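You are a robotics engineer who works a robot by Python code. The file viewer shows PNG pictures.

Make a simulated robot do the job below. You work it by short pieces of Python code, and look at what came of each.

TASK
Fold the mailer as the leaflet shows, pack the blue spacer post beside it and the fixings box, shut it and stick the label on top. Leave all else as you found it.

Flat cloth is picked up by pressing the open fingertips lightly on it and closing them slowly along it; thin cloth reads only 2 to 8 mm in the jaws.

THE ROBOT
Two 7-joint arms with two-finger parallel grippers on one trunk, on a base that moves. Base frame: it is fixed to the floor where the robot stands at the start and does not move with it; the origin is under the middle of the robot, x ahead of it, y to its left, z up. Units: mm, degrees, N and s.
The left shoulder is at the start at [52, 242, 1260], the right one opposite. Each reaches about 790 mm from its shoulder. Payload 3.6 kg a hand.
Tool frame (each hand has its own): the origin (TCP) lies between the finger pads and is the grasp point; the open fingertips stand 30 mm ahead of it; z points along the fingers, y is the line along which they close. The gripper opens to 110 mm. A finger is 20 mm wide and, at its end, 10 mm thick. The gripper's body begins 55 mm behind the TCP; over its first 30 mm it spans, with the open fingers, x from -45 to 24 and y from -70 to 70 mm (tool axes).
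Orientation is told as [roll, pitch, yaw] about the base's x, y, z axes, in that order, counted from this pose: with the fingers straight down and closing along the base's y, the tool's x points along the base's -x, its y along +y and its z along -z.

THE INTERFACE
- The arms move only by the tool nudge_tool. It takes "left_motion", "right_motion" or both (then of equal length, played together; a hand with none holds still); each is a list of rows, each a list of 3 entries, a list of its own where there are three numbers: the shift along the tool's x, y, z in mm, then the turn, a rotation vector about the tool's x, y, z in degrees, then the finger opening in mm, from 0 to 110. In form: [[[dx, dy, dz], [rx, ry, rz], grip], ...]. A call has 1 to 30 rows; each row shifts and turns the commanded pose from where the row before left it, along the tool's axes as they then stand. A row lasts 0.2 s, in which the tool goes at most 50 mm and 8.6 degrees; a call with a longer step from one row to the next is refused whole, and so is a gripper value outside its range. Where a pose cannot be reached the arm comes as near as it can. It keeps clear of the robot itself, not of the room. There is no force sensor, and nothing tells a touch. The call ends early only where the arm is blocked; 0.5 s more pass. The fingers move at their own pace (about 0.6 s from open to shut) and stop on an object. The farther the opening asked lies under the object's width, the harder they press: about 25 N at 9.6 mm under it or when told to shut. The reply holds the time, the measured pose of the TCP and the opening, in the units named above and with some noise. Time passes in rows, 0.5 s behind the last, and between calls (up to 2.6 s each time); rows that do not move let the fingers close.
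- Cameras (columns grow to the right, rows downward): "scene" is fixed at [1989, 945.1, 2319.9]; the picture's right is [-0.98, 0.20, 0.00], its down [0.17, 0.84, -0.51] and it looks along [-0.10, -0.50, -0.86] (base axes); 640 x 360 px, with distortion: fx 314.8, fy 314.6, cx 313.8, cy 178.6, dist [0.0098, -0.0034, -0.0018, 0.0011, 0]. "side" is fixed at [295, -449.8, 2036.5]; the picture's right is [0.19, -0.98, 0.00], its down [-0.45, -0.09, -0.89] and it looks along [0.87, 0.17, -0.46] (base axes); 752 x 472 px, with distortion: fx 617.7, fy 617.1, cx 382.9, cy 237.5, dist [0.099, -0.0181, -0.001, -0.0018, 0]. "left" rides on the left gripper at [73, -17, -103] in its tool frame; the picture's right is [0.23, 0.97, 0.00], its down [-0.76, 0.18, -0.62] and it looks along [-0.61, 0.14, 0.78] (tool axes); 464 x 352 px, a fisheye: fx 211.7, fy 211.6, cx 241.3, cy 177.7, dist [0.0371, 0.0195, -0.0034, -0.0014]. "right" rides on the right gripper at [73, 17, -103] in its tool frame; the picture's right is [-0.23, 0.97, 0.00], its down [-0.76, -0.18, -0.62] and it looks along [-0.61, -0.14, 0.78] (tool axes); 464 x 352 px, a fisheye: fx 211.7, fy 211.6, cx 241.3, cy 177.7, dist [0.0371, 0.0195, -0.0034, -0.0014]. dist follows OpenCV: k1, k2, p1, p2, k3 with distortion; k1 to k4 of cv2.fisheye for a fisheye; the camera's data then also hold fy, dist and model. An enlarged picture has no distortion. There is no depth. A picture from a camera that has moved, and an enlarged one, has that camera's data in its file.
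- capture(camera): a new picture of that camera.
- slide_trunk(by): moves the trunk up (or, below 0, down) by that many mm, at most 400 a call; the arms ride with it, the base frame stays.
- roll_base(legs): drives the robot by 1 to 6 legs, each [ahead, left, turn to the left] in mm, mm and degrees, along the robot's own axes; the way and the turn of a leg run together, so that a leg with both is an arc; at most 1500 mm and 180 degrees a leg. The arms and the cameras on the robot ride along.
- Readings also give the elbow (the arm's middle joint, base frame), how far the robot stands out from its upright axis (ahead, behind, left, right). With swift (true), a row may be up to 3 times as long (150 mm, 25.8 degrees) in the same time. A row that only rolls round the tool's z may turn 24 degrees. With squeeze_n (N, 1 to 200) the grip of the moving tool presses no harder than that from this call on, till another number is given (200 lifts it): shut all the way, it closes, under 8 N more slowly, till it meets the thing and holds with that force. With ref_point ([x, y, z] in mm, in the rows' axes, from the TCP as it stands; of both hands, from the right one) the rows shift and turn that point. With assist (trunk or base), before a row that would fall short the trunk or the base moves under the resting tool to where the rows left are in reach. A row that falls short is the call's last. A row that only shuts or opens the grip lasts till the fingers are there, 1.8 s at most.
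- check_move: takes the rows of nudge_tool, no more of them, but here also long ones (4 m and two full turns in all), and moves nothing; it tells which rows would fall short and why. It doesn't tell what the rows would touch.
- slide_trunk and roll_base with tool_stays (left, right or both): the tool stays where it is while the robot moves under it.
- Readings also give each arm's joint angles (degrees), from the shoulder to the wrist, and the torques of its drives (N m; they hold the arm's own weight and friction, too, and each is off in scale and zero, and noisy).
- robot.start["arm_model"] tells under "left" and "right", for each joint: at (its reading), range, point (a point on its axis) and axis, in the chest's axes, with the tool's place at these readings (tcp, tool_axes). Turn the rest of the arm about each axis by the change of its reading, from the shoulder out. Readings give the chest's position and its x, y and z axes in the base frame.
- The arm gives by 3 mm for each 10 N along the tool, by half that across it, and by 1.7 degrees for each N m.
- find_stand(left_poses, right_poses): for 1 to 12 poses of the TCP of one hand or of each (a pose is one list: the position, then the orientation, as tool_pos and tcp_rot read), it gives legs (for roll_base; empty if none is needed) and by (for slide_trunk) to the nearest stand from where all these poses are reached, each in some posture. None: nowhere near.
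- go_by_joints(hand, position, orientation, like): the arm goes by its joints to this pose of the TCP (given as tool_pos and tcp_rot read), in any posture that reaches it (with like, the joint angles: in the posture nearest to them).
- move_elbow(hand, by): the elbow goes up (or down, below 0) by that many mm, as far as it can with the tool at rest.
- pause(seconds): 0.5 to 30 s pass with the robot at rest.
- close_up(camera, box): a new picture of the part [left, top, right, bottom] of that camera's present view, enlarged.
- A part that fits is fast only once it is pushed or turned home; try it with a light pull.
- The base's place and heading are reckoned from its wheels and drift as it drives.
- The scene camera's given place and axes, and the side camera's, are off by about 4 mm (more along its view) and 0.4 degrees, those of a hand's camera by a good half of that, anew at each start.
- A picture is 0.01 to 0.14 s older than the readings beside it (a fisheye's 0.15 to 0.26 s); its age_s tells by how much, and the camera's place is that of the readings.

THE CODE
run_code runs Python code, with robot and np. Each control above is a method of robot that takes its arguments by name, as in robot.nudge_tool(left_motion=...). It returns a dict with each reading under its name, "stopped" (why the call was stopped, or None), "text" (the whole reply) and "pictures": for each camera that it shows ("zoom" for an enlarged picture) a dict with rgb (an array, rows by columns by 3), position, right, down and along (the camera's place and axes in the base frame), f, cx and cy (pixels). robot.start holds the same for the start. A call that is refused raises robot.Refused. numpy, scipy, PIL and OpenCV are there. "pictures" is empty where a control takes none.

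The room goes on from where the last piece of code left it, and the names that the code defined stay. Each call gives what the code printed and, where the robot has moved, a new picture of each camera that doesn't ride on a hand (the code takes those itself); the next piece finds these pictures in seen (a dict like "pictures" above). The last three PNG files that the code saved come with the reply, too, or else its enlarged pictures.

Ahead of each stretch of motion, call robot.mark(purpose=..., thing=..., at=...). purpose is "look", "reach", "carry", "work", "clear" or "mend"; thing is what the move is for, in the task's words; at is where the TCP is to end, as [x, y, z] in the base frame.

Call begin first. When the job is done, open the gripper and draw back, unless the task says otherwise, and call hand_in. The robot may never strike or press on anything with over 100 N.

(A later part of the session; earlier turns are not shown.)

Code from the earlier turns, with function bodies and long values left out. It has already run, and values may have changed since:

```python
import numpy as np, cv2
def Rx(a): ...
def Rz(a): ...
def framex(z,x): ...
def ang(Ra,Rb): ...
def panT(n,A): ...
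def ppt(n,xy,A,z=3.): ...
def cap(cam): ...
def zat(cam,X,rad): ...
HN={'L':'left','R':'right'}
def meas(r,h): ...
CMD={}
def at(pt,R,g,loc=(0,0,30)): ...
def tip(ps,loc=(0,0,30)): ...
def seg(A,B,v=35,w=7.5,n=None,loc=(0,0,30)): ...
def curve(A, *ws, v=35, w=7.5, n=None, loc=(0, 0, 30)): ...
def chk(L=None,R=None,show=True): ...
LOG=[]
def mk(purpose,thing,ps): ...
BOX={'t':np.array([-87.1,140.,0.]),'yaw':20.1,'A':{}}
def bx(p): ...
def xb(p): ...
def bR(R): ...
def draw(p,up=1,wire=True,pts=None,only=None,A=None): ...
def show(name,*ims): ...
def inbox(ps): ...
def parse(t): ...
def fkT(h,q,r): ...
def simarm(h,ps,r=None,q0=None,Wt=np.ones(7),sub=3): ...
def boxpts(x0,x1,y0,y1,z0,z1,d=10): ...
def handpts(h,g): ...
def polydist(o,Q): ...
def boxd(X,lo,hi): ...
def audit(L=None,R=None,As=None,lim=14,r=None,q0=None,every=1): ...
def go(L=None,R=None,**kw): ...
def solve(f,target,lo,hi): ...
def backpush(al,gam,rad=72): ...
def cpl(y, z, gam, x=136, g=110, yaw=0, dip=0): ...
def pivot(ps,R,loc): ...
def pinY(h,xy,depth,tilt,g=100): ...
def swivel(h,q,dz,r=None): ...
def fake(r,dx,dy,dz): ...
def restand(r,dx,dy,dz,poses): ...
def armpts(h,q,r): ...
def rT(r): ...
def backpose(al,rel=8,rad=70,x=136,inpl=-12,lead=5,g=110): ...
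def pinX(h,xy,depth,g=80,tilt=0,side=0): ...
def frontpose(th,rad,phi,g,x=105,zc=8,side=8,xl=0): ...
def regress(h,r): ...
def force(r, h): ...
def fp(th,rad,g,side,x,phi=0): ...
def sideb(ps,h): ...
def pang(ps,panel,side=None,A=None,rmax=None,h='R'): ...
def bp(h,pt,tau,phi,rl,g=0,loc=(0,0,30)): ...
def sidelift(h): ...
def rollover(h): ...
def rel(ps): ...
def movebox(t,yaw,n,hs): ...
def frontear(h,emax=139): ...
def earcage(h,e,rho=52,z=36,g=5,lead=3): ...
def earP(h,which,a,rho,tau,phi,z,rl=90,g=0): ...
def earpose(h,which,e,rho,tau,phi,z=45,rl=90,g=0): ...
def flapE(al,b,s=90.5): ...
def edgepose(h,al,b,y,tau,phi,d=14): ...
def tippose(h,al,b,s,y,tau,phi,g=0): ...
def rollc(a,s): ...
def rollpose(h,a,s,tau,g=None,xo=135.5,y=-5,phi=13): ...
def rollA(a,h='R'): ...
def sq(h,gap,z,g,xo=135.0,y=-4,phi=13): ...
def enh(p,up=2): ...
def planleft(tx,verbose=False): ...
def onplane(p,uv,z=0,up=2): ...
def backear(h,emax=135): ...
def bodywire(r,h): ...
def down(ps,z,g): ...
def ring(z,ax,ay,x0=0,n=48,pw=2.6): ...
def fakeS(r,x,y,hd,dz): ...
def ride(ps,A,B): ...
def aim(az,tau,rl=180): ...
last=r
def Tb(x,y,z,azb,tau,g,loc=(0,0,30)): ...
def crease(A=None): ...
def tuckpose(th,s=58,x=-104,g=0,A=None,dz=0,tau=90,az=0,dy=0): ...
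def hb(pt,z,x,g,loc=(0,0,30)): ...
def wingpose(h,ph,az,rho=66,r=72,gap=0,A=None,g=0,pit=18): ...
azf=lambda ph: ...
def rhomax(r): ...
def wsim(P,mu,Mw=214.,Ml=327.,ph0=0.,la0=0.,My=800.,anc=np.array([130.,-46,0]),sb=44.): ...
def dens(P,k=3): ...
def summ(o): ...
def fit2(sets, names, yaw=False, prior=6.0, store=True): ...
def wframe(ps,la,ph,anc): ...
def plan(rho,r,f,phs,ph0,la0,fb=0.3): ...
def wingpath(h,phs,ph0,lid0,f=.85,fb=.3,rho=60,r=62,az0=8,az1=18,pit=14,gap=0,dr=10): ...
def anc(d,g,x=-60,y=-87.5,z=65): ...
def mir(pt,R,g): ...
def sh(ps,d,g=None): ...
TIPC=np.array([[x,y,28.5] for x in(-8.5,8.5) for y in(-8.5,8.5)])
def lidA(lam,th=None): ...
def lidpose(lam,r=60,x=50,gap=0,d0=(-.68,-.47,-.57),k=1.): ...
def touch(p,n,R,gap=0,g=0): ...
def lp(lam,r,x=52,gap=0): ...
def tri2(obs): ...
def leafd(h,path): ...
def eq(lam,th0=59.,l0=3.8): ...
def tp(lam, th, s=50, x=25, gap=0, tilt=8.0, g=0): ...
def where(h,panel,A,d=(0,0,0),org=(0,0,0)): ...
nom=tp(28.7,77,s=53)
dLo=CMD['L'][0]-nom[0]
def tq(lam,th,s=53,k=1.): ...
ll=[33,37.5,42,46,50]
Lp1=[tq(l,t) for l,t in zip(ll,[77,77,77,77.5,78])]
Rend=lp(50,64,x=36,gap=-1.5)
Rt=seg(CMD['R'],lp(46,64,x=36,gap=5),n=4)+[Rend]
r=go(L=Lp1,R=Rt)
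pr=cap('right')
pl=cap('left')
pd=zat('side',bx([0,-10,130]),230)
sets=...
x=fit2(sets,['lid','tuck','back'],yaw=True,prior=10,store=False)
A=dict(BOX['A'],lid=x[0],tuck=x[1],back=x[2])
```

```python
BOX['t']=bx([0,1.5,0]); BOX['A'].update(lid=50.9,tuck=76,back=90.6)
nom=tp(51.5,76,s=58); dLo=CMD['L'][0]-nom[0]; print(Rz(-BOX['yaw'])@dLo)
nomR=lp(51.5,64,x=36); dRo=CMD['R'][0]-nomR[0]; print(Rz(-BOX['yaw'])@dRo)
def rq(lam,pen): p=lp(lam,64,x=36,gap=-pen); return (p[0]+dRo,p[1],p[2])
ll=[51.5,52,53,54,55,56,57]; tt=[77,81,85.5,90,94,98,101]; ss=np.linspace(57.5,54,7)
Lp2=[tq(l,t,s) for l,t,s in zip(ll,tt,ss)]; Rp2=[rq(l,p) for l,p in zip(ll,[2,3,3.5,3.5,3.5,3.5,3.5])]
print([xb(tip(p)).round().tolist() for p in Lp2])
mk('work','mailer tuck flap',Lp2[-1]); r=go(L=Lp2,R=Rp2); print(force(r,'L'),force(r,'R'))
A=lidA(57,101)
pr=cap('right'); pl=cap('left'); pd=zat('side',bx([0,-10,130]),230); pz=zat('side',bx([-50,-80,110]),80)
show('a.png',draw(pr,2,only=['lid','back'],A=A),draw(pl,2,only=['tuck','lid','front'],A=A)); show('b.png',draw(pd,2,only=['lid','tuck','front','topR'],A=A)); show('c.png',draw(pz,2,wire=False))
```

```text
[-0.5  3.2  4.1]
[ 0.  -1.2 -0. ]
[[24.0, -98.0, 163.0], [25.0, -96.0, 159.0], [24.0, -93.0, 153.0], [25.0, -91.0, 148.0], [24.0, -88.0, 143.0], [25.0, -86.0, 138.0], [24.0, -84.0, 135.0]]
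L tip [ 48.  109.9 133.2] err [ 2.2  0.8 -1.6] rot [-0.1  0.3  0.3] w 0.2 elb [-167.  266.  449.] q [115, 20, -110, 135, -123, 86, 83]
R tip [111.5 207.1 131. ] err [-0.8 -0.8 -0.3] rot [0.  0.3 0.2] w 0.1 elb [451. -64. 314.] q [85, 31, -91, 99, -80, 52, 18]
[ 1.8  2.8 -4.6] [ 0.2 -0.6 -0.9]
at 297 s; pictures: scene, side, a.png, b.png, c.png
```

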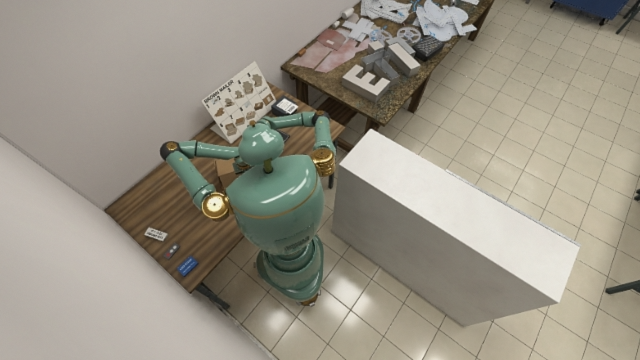

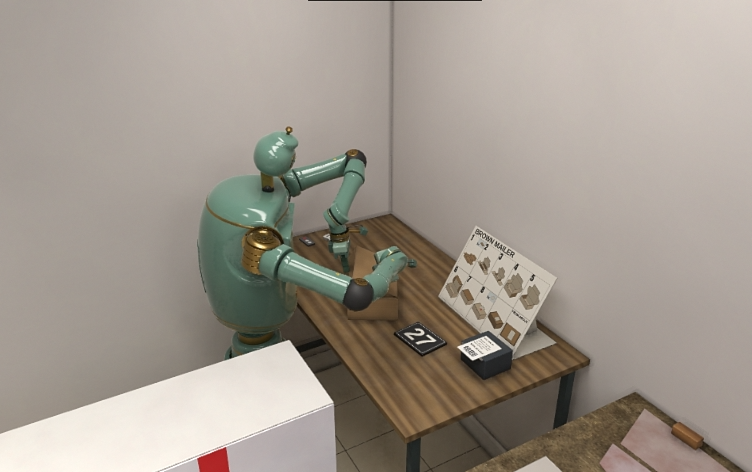

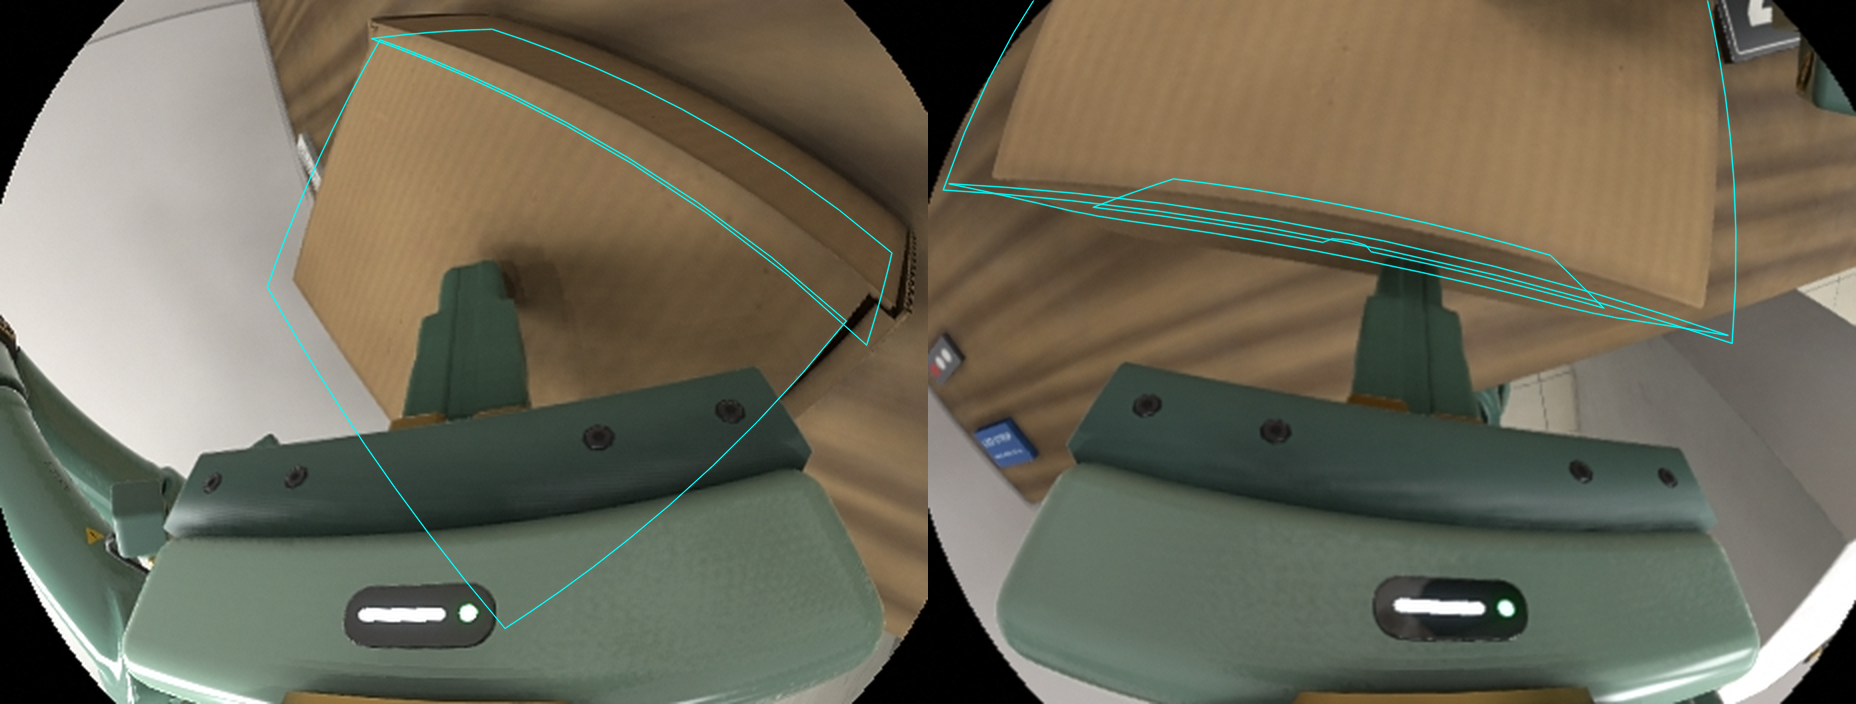

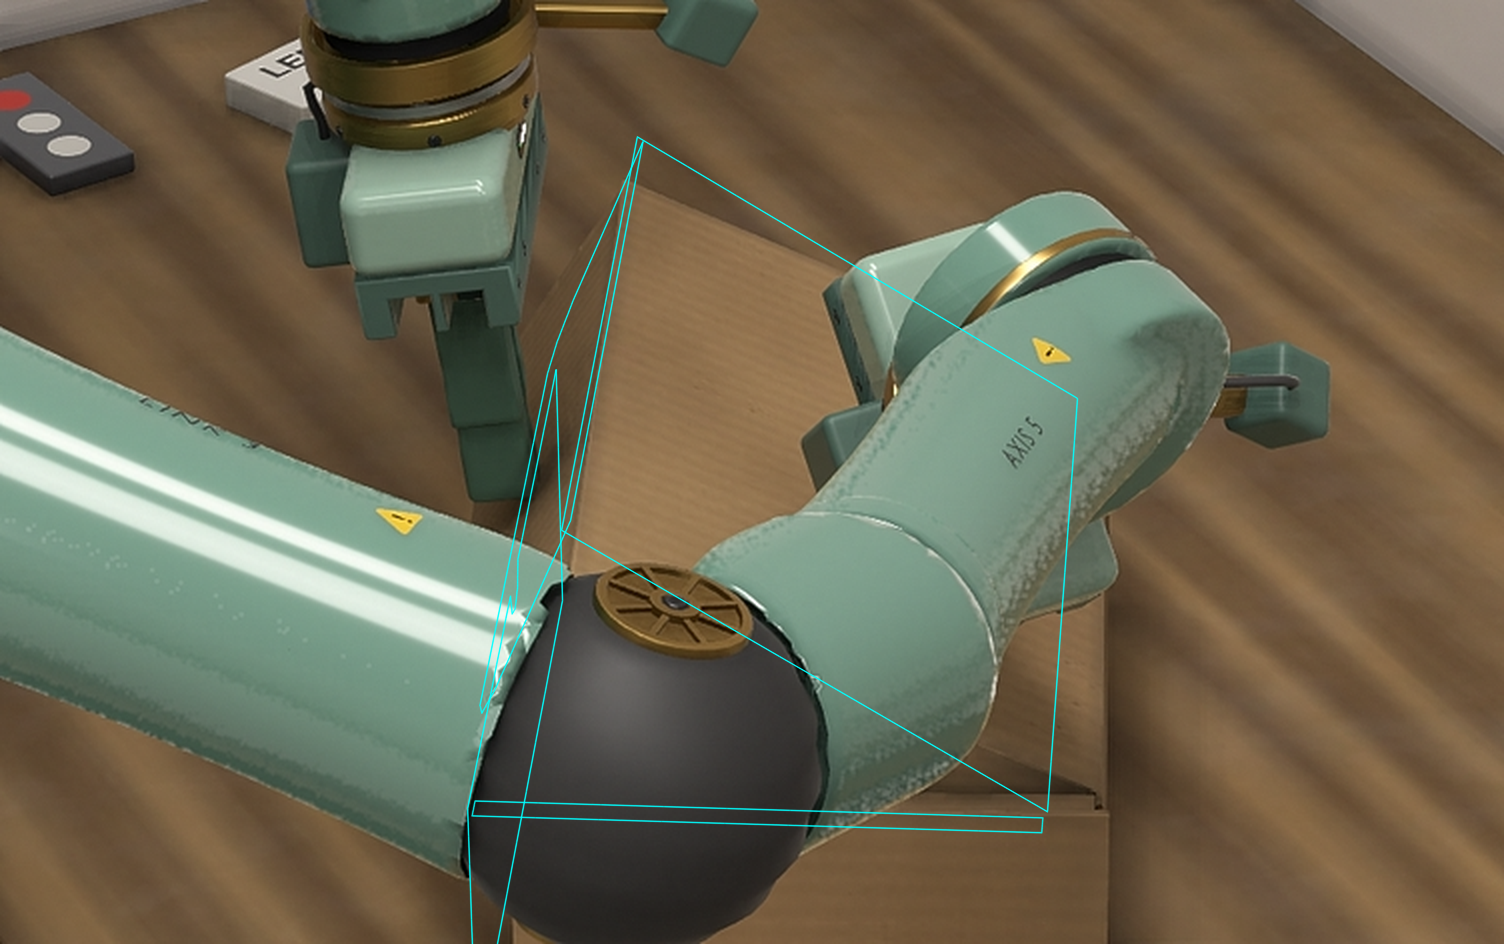

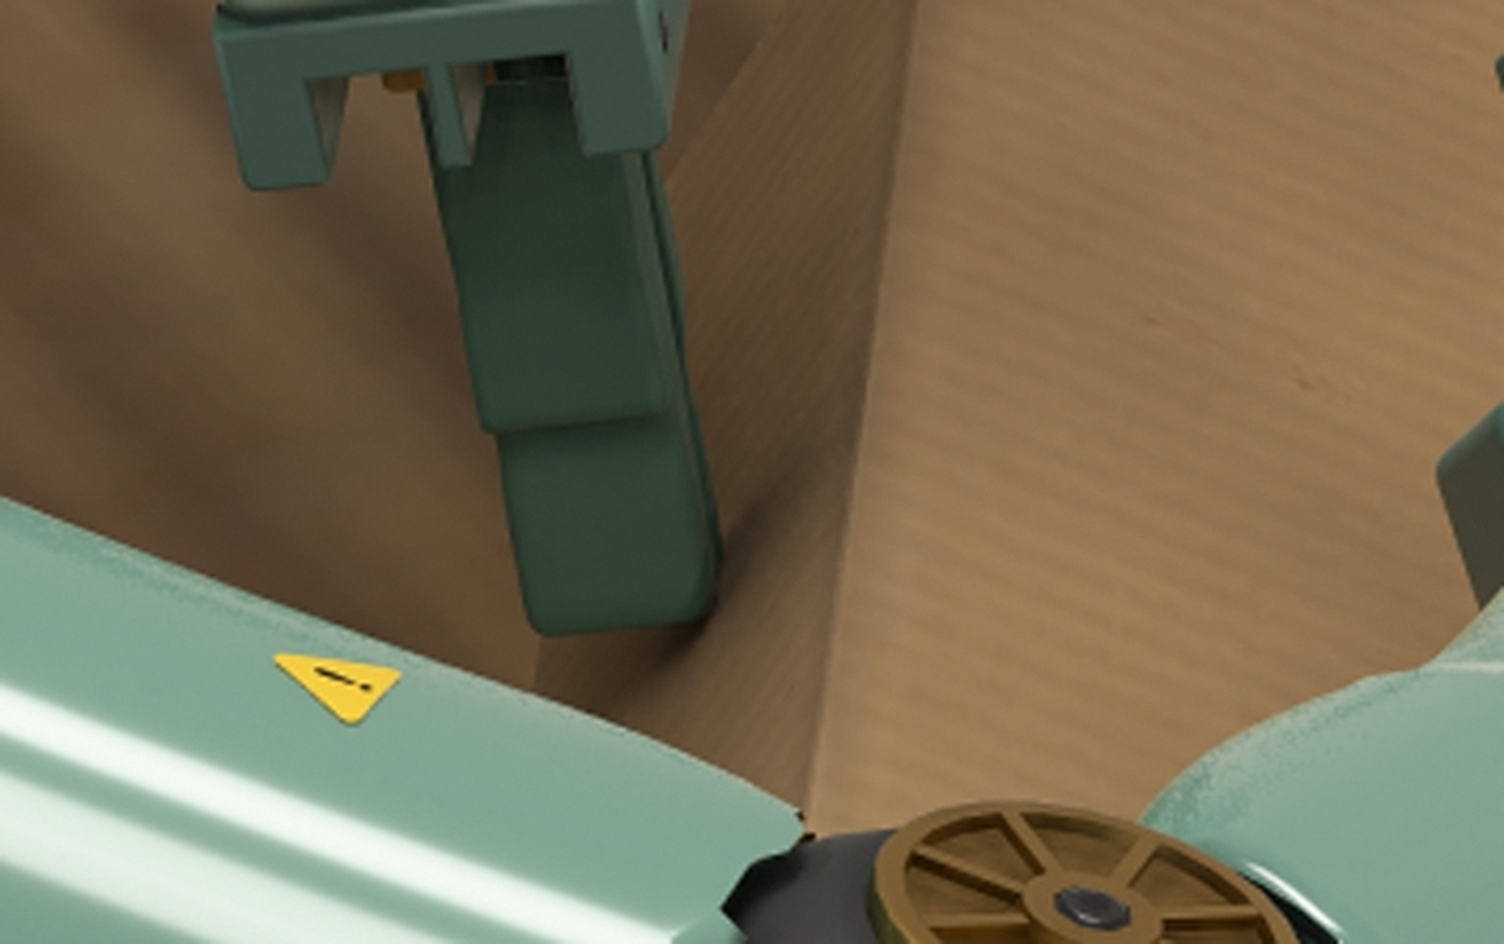

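```python
BOX['t']=bx([0,14,0]); BOX['A'].update(lid=65,tuck=80)
sets=[(pl,2,[('lid',(122.5,344.7),(774,306),0),('lid',(-122.5,344.7),(66,177),0)]),
(pr,2,[('back',(-131,87),(497,15),0),('back',(-131,175.8),(372,24),0),('back',(131,87),(908,227),0),('lid',(-122.5,344.7),(293,279),0),('back',(131,175.8),(893,309),0)]),
(pd,2,[('lid',(122.5,344.7),(572,574),0),('lid',(-122.5,344.7),(631,181),0),('sideR',(221.5,88.3),(1108,813),0),('back',(131,175.8),(1107,793),0)])]
x=fit2(sets,['lid','back'],yaw=True,prior=6,store=False)
for th in (76,80,84):
    A=dict(BOX['A'],lid=x[0],back=x[1],tuck=th); print(th,where('L','tuck',A,x[2:5],(0,344.7,0))[2:],ppt('tuck',(0,426.3),A,1.5))
print(where('R','lid',A,x[5:8],(0,175.8,0)))
print(np.round(last['left_joint torques'],2),np.round(last['right_joint torques'],2))
for t in LOG[-4:]: print([l for l in t.split('\n') if 'torques' in l])
pc=zat('scene',bx([-80,-40,110]),170)
show('a.png',draw(pd,2,only=['lid','tuck','front','topR'],A=dict(A,tuck=80))); show('b.png',draw(pc,2,only=['lid','tuck','front','topL'],A=dict(A,tuck=80)))
```

```text
{'lid': 64.6, 'back': 91.1} shifts [[0.1, -1.0, -1.1], [0.1, -5.5, -1.1], [-4.0, -1.3, 4.1]] dyaw 0.9
res [ 0.   0.  -0.  -0.   0.  -0.2 -0.2 -2.5  0.  -0.4 -0.6  0.4 -0.6  2.9  1.1  0.6 -0.   0.  -0.9 -0.2  0.4 -0.7  1.5 -1.7 -0.3 -0.6 -1.5  3.1 -0.7
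 -0.2  0.7]
76 [[17.1 29.   1.5]
 [34.1 29.   1.6]] [   0.  -119.3   95.7]
80 [[17.1 29.  -0.5]
 [34.1 29.  -0.4]] [   0.  -114.7   92.3]
84 [[17.1 28.8 -2.5]
 [34.1 28.8 -2.4]] [   0.  -109.9   89.3]
[[ 26.2  83.4 -13.8]
 [ 35.6  72.9  -4.4]
 [ 19.4  70.1 -21.9]
 [ 28.8  59.6 -12.4]]
[11.6  0.7  4.8 -1.4 -0.5 -0.   0. ] [14.2  0.1  7.5  1.7  0.4 -0.1  0. ]
['left_joint torques: [13.45, 0.8, 5.91, -2.72, -0.14, -0.04, 0.0]', 'right_joint torques: [17.76, -0.5, 7.63, 0.66, 0.69, 0.21, -0.01]']
['left_joint torques: [10.95, 0.34, 4.89, -2.02, 0.01, 0.18, -0.05]', 'right_joint torques: [16.54, -0.6, 8.05, 1.05, 0.68, 0.09, 0.01]']
['left_joint torques: [11.95, 1.49, 5.24, -1.48, -0.28, 0.11, -0.05]', 'right_joint torques: [13.25, -0.4, 6.44, 1.71, 0.23, 0.03, -0.02]']
['left_joint torques: [11.63, 0.72, 4.79, -1.38, -0.51, -0.04, 0.02]', 'right_joint torques: [14.2, 0.11, 7.45, 1.67, 0.37, -0.09, 0.0]']
at 297 s; pictures: a.png, b.png
```

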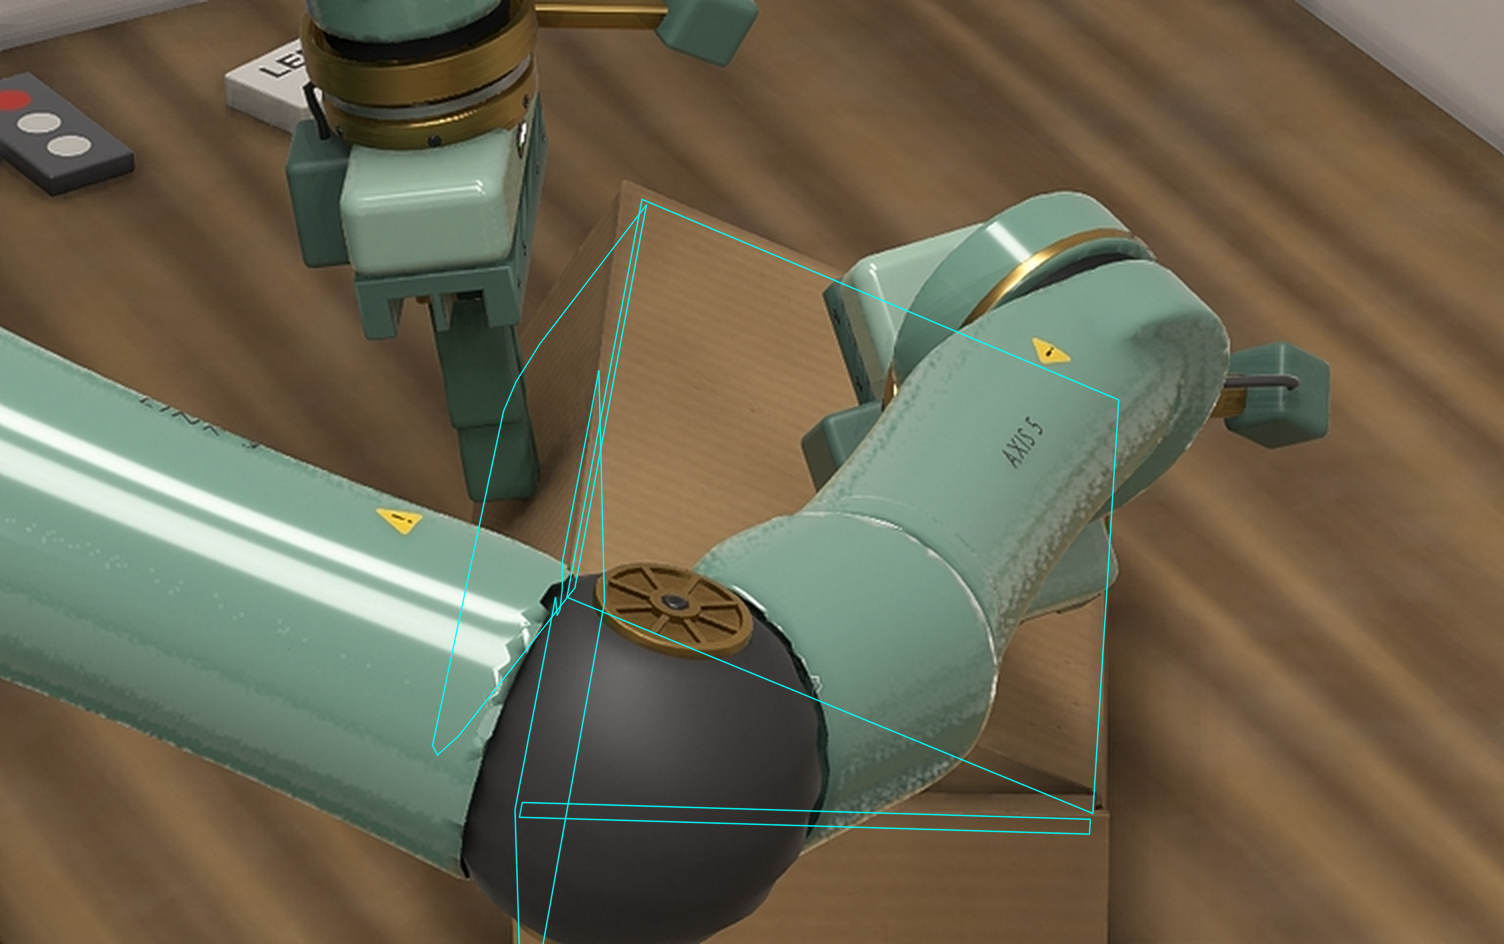

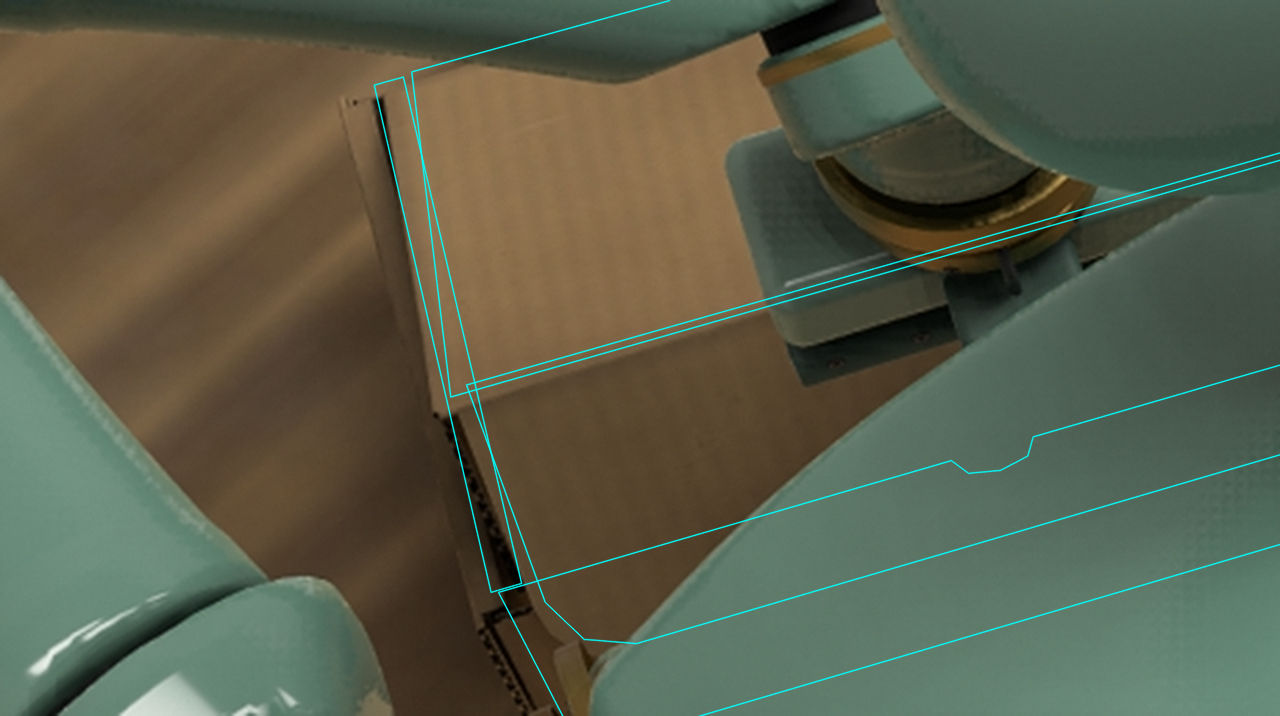

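```python
print([float(t.split('\n')[0].split(':')[1]) if t.startswith('time') else t[:40] for t in LOG[-8:]])
c=robot.capture(camera='side'); print({k:(v if k not in('pictures',) else None) for k,v in c.items()})
print(BOX)
for h in 'LR':
    P,R=meas(last,h); print(h,xb(P+R[:,2]*30),(Rz(-BOX['yaw'])@R).round(2),'shoulder',xb(fkT(h,last[HN[h]+'_joint angles'],last)[2][1]).round())
```

```text
[282.6, 283.1, 287.2, 289.3, 291.5, 293.0, 294.5, 296.4]
{'stopped': None, 'text': 'taken', 'taken': '', 'pictures': None}
{'t': array([ 78.3, 204.4,   0. ]), 'yaw': -32.8, 'A': {'back': 90.6, 'lid': 65, 'wingR': 90, 'front': np.float64(90.0), 'earFR': 93, 'earBR': 92, 'sideR': 90, 'topR': 90.0, 'inR': 90.0, 'earFL': 87, 'earBL': 91, 'sideL': 90, 'topL': 90.0, 'inL': 90.0, 'tuck': 80, 'wingL': 90}}
L [ 25.8 -95.8 133.2] [[-0.   1.  -0. ]
 [ 1.   0.   0.1]
 [ 0.1 -0.  -1. ]] shoulder [-127. -367.  382.]
R [ 26.5  20.2 131. ] [[-0.4  0.6 -0.7]
 [ 0.9  0.3 -0.2]
 [ 0.1 -0.8 -0.6]] shoulder [ 354. -312.  382.]
at 297 s; pictures: none, as the robot has not moved
```

```python
BOX['t']=bx([0,-2.5,0]); BOX['yaw']=-32.0; BOX['A'].update(lid=64.7,back=91,tuck=81)
from scipy.optimize import brentq
def ftip(s,g): return np.array([[x,s*(g/2+y),28.5] for x in(-8.5,8.5) for y in(1.5,8.5)])
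def straddle(lam,g=100,gap=1.,lift=0.,zs=60,xs=48,gam=42,skew=14):
    A=lidA(lam); Rl,tl=panT('lid',A); n=-Rl[:,2]; p0=ppt('lid',(0,200),A,0)
    yb=ppt('back',(0,87+zs-1.5),A,0)[1]
    def pose(b):
        R=Rx(-b)@Rz(-skew)@framex([-np.cos(np.radians(gam)),0,-np.sin(np.radians(gam))],[-1,0,1])
        T=ftip(1,g); c=T[np.argmin((T@R.T)[:,1])]
        return at([xs,yb+1.5+gap,zs],R,g,c)
    def f(b):
        ps=pose(b); return ((ftip(-1,g)@ps[1].T+ps[0]-p0)@n).min()-1.5-lift
    b=brentq(f,0,85); ps=pose(b)
    return inbox(ps),b
DRs=[0,-2.,0]
for l in (46,52,60,68,80,90):
    ps,b=straddle(l); A=lidA(l); Rl,tl=panT('lid',A); Pb=xb(ps[0]); Rb=Rz(-BOX['yaw'])@ps[1]
    print(l,round(b,1),Rb[:,2].round(2),Rb[:,1].round(2),'front',((ftip(-1,100)@Rb.T+Pb-tl)@Rl-[0,175.8,0]).round().tolist(),round(ang(ps[1],CMD['R'][1])))
S=[straddle(l)[0] for l in (52,56,60,64,68,75,82,90)]
mid=straddle(46,lift=10,gap=8)[0]; mid=(mid[0]-mid[1][:,2]*16,mid[1],100.)
up=lp(42,72,x=38,gap=4)
way=curve(CMD['R'],up,mid,S[0],v=25)
q=audit(R=way,As=[lidA(46,62)],lim=14); q2=audit(R=S,As=[lidA(l,104) for l in (52,56,60,64,68,75,82,90)],q0=q,lim=14)
print([s[1].round().tolist() for s in simarm('R',way+S)][::3]); c=chk(R=way+S)
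```

```text
46 56.5 [-0.7 -0.5 -0.5] [ 0.2  0.5 -0.8] front [[23.0, 73.0, -2.0], [21.0, 80.0, -3.0], [12.0, 68.0, -13.0], [10.0, 74.0, -15.0]] 24
52 51.9 [-0.7 -0.4 -0.6] [ 0.2  0.6 -0.8] front [[23.0, 75.0, -1.0], [21.0, 81.0, -3.0], [12.0, 69.0, -13.0], [10.0, 76.0, -15.0]] 25
60 45.7 [-0.7 -0.3 -0.6] [ 0.2  0.7 -0.7] front [[23.0, 77.0, -1.0], [21.0, 84.0, -3.0], [12.0, 71.0, -13.0], [10.0, 78.0, -15.0]] 28
68 39.1 [-0.7 -0.3 -0.6] [ 0.2  0.8 -0.6] front [[23.0, 80.0, -2.0], [21.0, 86.0, -3.0], [12.0, 74.0, -13.0], [10.0, 80.0, -15.0]] 32
80 28.7 [-0.7 -0.2 -0.7] [ 0.2  0.8 -0.5] front [[23.0, 85.0, -2.0], [21.0, 91.0, -4.0], [12.0, 78.0, -13.0], [10.0, 85.0, -15.0]] 40
90 19.5 [-0.7 -0.1 -0.7] [ 0.2  0.9 -0.3] front [[23.0, 90.0, -1.0], [21.0, 96.0, -4.0], [12.0, 83.0, -12.0], [10.0, 89.0, -15.0]] 47
6 rows; near: L fing-tuck 0@0, R fing-back 0@5, R fing-lid 0@5
  R q end [79, 21, -86, 71, -71, 74, -37] margin [83, 41, 58, 52, 89, 78, 128] min|j6| 59 maxdq 16 err 0.0 0.0 elb [409. -34. 279.]
8 rows; near: L fing-lid 8@5, L fing-tuck 7@5, R fing-back 0@0, R fing-lid 0@0
  R q end [81, 30, -94, 99, -98, 43, -14] margin [89, 44, 53, 45, 66, 90, 135] min|j6| 43 maxdq 9 err 0.0 0.0 elb [445. -68. 291.]
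[[443.0, -55.0, 318.0], [409.0, -29.0, 291.0], [409.0, -34.0, 279.0], [423.0, -47.0, 282.0], [440.0, -64.0, 288.0]]
check(14 rows): every row is in reach
at 297 s; pictures: scene, side
```

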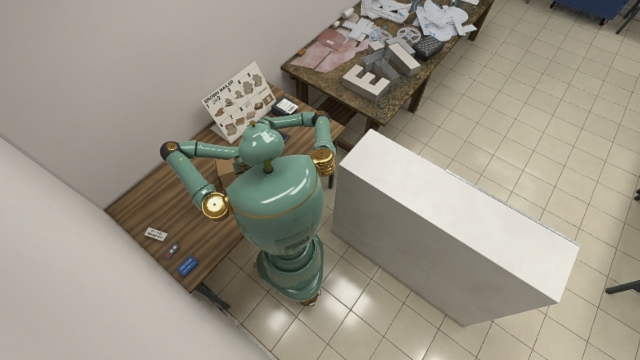

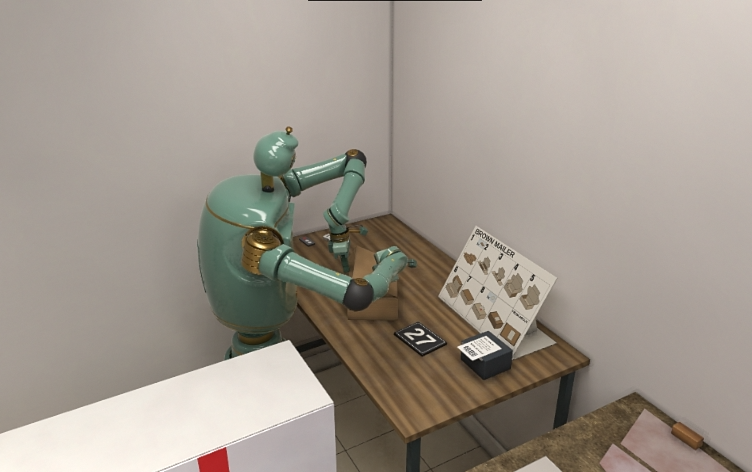

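```python
nom=tp(65.7,81,s=29); dLo=CMD['L'][0]-nom[0]; print(Rz(-BOX['yaw'])@dLo)
def tq(lam,th,s=53,x=25,gap=0): p=tp(lam,th,s,x=x,gap=gap); return (p[0]+dLo,p[1],p[2])
dLo=Rz(BOX['yaw'])@np.array([0,-1.,1.])
Lb=[tq(65,70,32),tq(62,60,38,gap=2,x=28),tq(57,60,45,gap=4,x=32),tq(51,60,51,gap=4,x=36),tq(46,62,55,x=40)]
DR=[0,-3.,0]
c0=lp(65.7,72,x=36); print(Rz(-BOX['yaw'])@(CMD['R'][0]-c0[0]),ang(CMD['R'][1],c0[1]))
R57=CMD['R'][1]
def rc(lam,gap=0):
    A=lidA(lam); Rl,tl=panT('lid',A); return sh(inbox(touch(ppt('lid',(36,175.8+72),A,0),-Rl[:,2],Rz(-BOX['yaw'])@R57,gap)),DR)
def sd(*a,**k): return sh(straddle(*a,**k)[0],DR)
s46=sd(46,lift=5,gap=6); m0=(s46[0]-s46[1][:,2]*48,s46[1],100.)
Rb=[rc(65),rc(62),rc(57),rc(51),rc(46,3)]
Rc_=curve(rc(46,3),m0,n=4); Rc_=[(p[0],p[1],g) for p,g in zip(Rc_,[0,25,50,75])]
Rd=seg(m0,s46,n=3)
Rall=Rb+Rc_+Rd
As=[lidA(65,70),lidA(62,60),lidA(57,60),lidA(51,60),lidA(46,62)]
q=audit(L=Lb,R=Rb,As=As,lim=8)
for g_ in ([0,25,50,75],[25,50,75,100]):
    audit(L=[Lb[-1]],R=[(p[0],p[1],g) for p,g in zip(Rc_,g_)]+Rd,As=[As[-1]],lim=12,q0=q)
print(max(ang(a[1],b[1]) for a,b in zip([CMD['R']]+Rall,Rall)),[xb(tip(p)).round().tolist() for p in Lb])
mk('mend','mailer lid',s46); r=go(L=Lb,R=Rall); print(force(r,'L'),force(r,'R'))
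A=As[-1]
pr=cap('right'); pl=cap('left'); pd=zat('side',bx([0,-10,130]),230)
show('a.png',draw(pr,2,only=['lid','back'],A=A),draw(pl,2,only=['tuck','lid','front'],A=A)); show('b.png',draw(pd,2,only=['lid','tuck','front','topR'],A=A))
```

```text
[-1.9 -0.3  0.2]
[0.4 2.3 1.3] 3.7405212296027175
5 rows; near: L fing-tuck 1@0, L arm-chest 35@2, R fing-lid 0@0
  L q end [121, 19, -101, 134, -113, 90, 80] margin [49, 42, 38, 7, 42, 74, 87] min|j6| 86 maxdq 3 err 0.0 0.0 elb [-168.  255.  485.]
  R q end [87, 30, -90, 96, -79, 55, 16] margin [83, 53, 56, 45, 83, 109, 154] min|j6| 51 maxdq 1 err 0.0 0.0 elb [447. -58. 322.]
7 rows; near: L fing-tuck 1@0, R fing-back 2@6, R fing-lid 2@6
  L q end [121, 19, -101, 134, -113, 90, 80] margin [49, 42, 46, 10, 51, 74, 92] min|j6| 90 maxdq 0 err 0.0 0.0 elb [-168.  255.  485.]
  R q end [79, 18, -86, 64, -68, 81, -41] margin [85, 41, 59, 55, 90, 77, 127] min|j6| 61 maxdq 15 err 0.0 0.0 elb [397. -24. 278.]
7 rows; near: L fing-tuck 1@0, R fing-back 2@6, R fing-lid 2@0
  L q end [121, 19, -101, 134, -113, 90, 80] margin [49, 42, 46, 10, 51, 74, 92] min|j6| 90 maxdq 0 err 0.0 0.0 elb [-168.  255.  485.]
  R q end [79, 18, -86, 64, -68, 81, -41] margin [85, 41, 59, 55, 90, 77, 127] min|j6| 61 maxdq 15 err 0.0 0.0 elb [397. -24. 278.]
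6.0425903888145625 [[25.0, -102.0, 139.0], [28.0, -108.0, 152.0], [32.0, -109.0, 166.0], [36.0, -105.0, 183.0], [40.0, -98.0, 192.0]]
L tip [ 61.5  99.7 191.8] err [ 2.9  2.1 -0. ] rot [-0.1  0.3 -0.1] w 0.2 elb [-164.  252.  486.] q [120, 19, -101, 133, -113, 91, 80]
R tip [140.  246.4 103.3] err [ 1.3 -0.3 -0.3] rot [-0.2  0.2 -0.1] w 99.6 elb [399. -27. 276.] q [79, 19, -86, 64, -68, 81, -41]
[-0.2  1.6 -2.6] [ 1.2  0.2 -0.5]
at 299 s; pictures: scene, side, a.png, b.png
```

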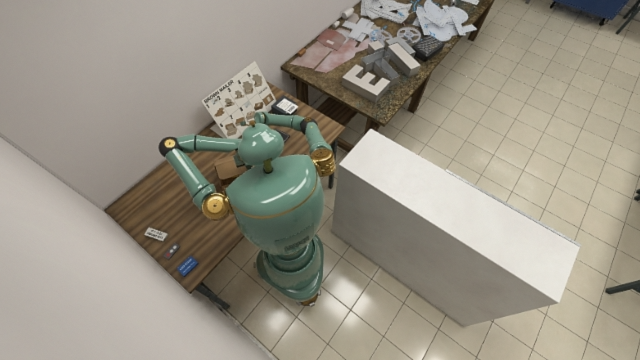

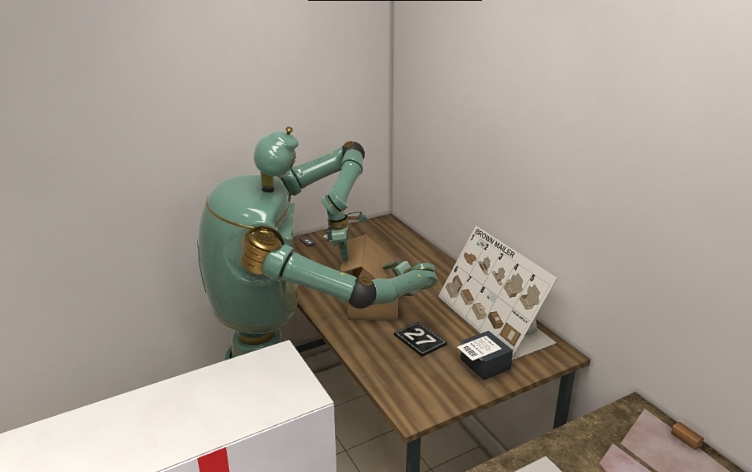

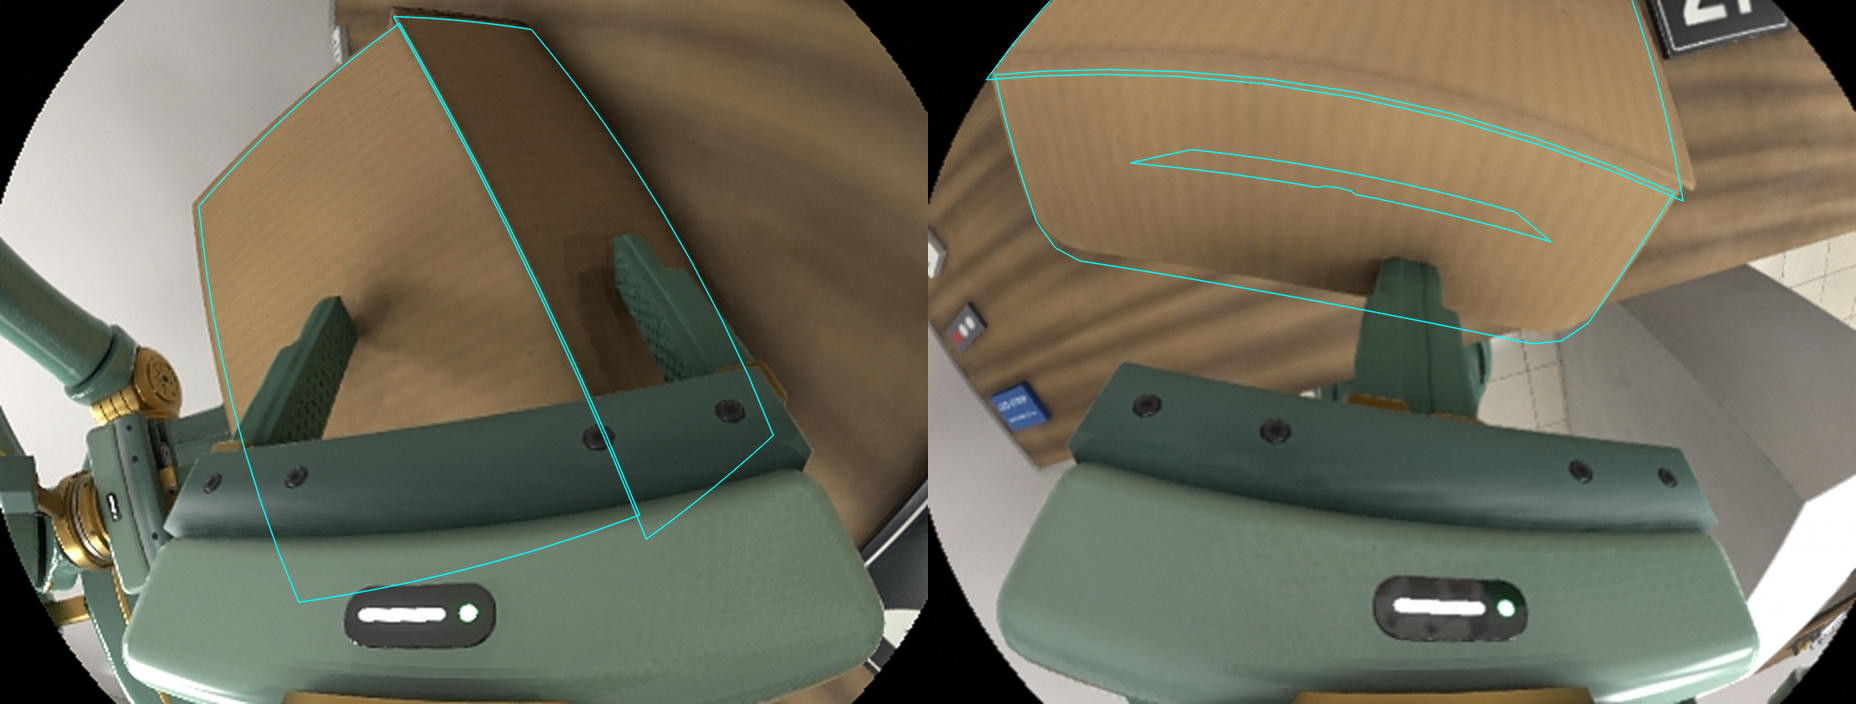

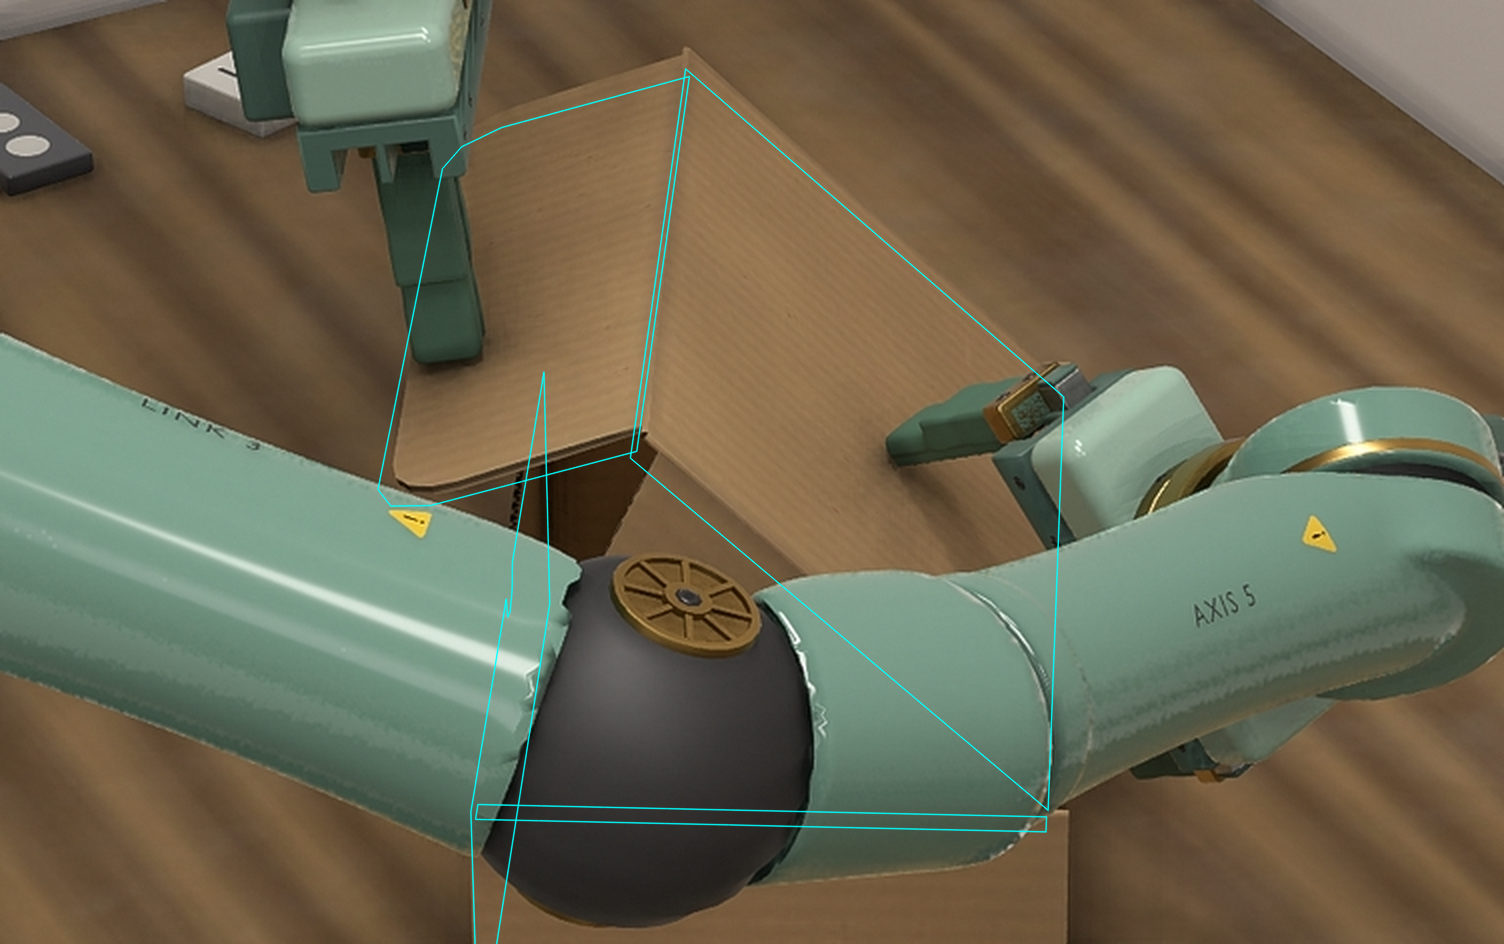

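```python
BOX['A'].update(lid=44,tuck=65)
sets=[(pl,2,[('lid',(122.5,344.7),(767,188),0),('tuck',(98,426.3),(612,333),0),('tuck',(-98,426.3),(154,250),0)]),
(pr,2,[('back',(-131,87),(531,25),0),('back',(-131,175.8),(396,14),0),('lid',(-122.5,344.7),(193,205),0)]),
(pd,2,[('lid',(122.5,344.7),(646,433),0),('lid',(-122.5,344.7),(686,47),0),('sideR',(221.5,88.3),(1068,812),0),('tuck',(98,426.3),(393,468),0),('tuck',(118,408),(447,484),0)])]
x=fit2(sets,['lid','tuck'],yaw=True,prior=5,store=False)
A=dict(BOX['A'],lid=x[0],tuck=x[1]); print(where('L','tuck',A,x[2:5],(0,344.7,0)))
def whereR(A,d=(0,0,0)):
    P,R=meas(last,'R'); w=last['right_width']; Rl,tl=panT('lid',A)
    F=np.array([xb(P+R@c) for c in ftip(-1,w)])-d; B=np.array([xb(P+R@c) for c in ftip(1,w)])-d
    f=(F-tl)@Rl-[0,175.8,0]; print('front',f[np.argmax(f[:,2])].round(1),'rear',B[np.argmin(B[:,1])].round(1))
whereR(A,x[5:8])
```

```text
{'lid': 44.2, 'tuck': 65.7} shifts [[0.5, 2.6, 0.1], [-0.3, -0.1, -0.9], [-4.7, 0.1, 2.7]] dyaw 0.66
res [ 1.6 -2.  -1.8 -0.3  1.1  2.1  0.1  0.5  0.   0.8  0.9 -1.2 -0.7  0.4 -0.2 -0.1 -0.  -0.2  0.7 -0.6  2.3 -0.8 -0.6  0.  -0.9  0.7 -1.5  0.8 -0.9
  0.   0.5]
[[32.3 73.3 -8.1]
 [49.3 73.4 -8.1]
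 [32.3 56.8 -4.3]
 [49.3 56.8 -4.2]]
front [24.6 71.4 -4.5] rear [49.5 92.1 60.7]
at 299 s; pictures: none, as the robot has not moved
```

```python
BOX['yaw']=-31.5; BOX['t']=bx([0,0.3,0])
DR=[0,-0.8,-0.5]; dLo=Rz(BOX['yaw'])@np.array([0,0.5,-1.])
Rs=[sd(46.5,gap=1.5),sd(49,gap=0.3),sd(51,gap=0),sd(52,gap=0)]
ll=[46.5,49,51,52,52,52,52.5,53]; tt=[66,68,73,79,85,91,96,100]
Lf=[tq(l,t,56,x=41) for l,t in zip(ll,tt)]
print([xb(tip(p)).round().tolist() for p in [CMD['L']]+Lf],[xb(tip(p)).round().tolist() for p in [CMD['R']]+Rs])
mk('work','mailer tuck flap',Lf[-1]); r=go(L=Lf,R=Rs); print(force(r,'L'),force(r,'R'))
A=lidA(53,100)
pr=cap('right'); pl=cap('left'); pd=zat('side',bx([0,-10,130]),230); pc=zat('scene',bx([-80,-40,110]),170)
show('a.png',draw(pr,2,only=['lid','back'],A=A),draw(pl,2,only=['tuck','lid','front'],A=A)); show('b.png',draw(pd,2,only=['lid','tuck','front','topR'],A=A)); show('c.png',draw(pc,2,wire=False))
```

```text
[[39.0, -99.0, 192.0], [41.0, -98.0, 184.0], [41.0, -101.0, 175.0], [41.0, -102.0, 164.0], [41.0, -100.0, 156.0], [41.0, -96.0, 152.0], [41.0, -91.0, 148.0], [41.0, -88.0, 143.0], [41.0, -85.0, 140.0]] [[30.0, 70.0, 104.0], [29.0, 67.0, 103.0], [29.0, 65.0, 102.0], [29.0, 63.0, 101.0], [29.0, 63.0, 101.0]]
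L tip [ 67.  108.9 137.5] err [-0.3  0.5 -2.2] rot [-0.2  0.4  0. ] w 0.2 elb [-156.  263.  449.] q [114, 18, -108, 131, -121, 87, 82]
R tip [134.9 240.9 101.5] err [ 0.3 -0.2  0.6] rot [ 0.3 -0.1  0.1] w 99.9 elb [409. -29. 278.] q [79, 21, -86, 71, -71, 75, -38]
[ 1.1  4.5 -2.8] [-0.9 -1.9  0.6]
at 301 s; pictures: scene, side, a.png, b.png, c.png
```

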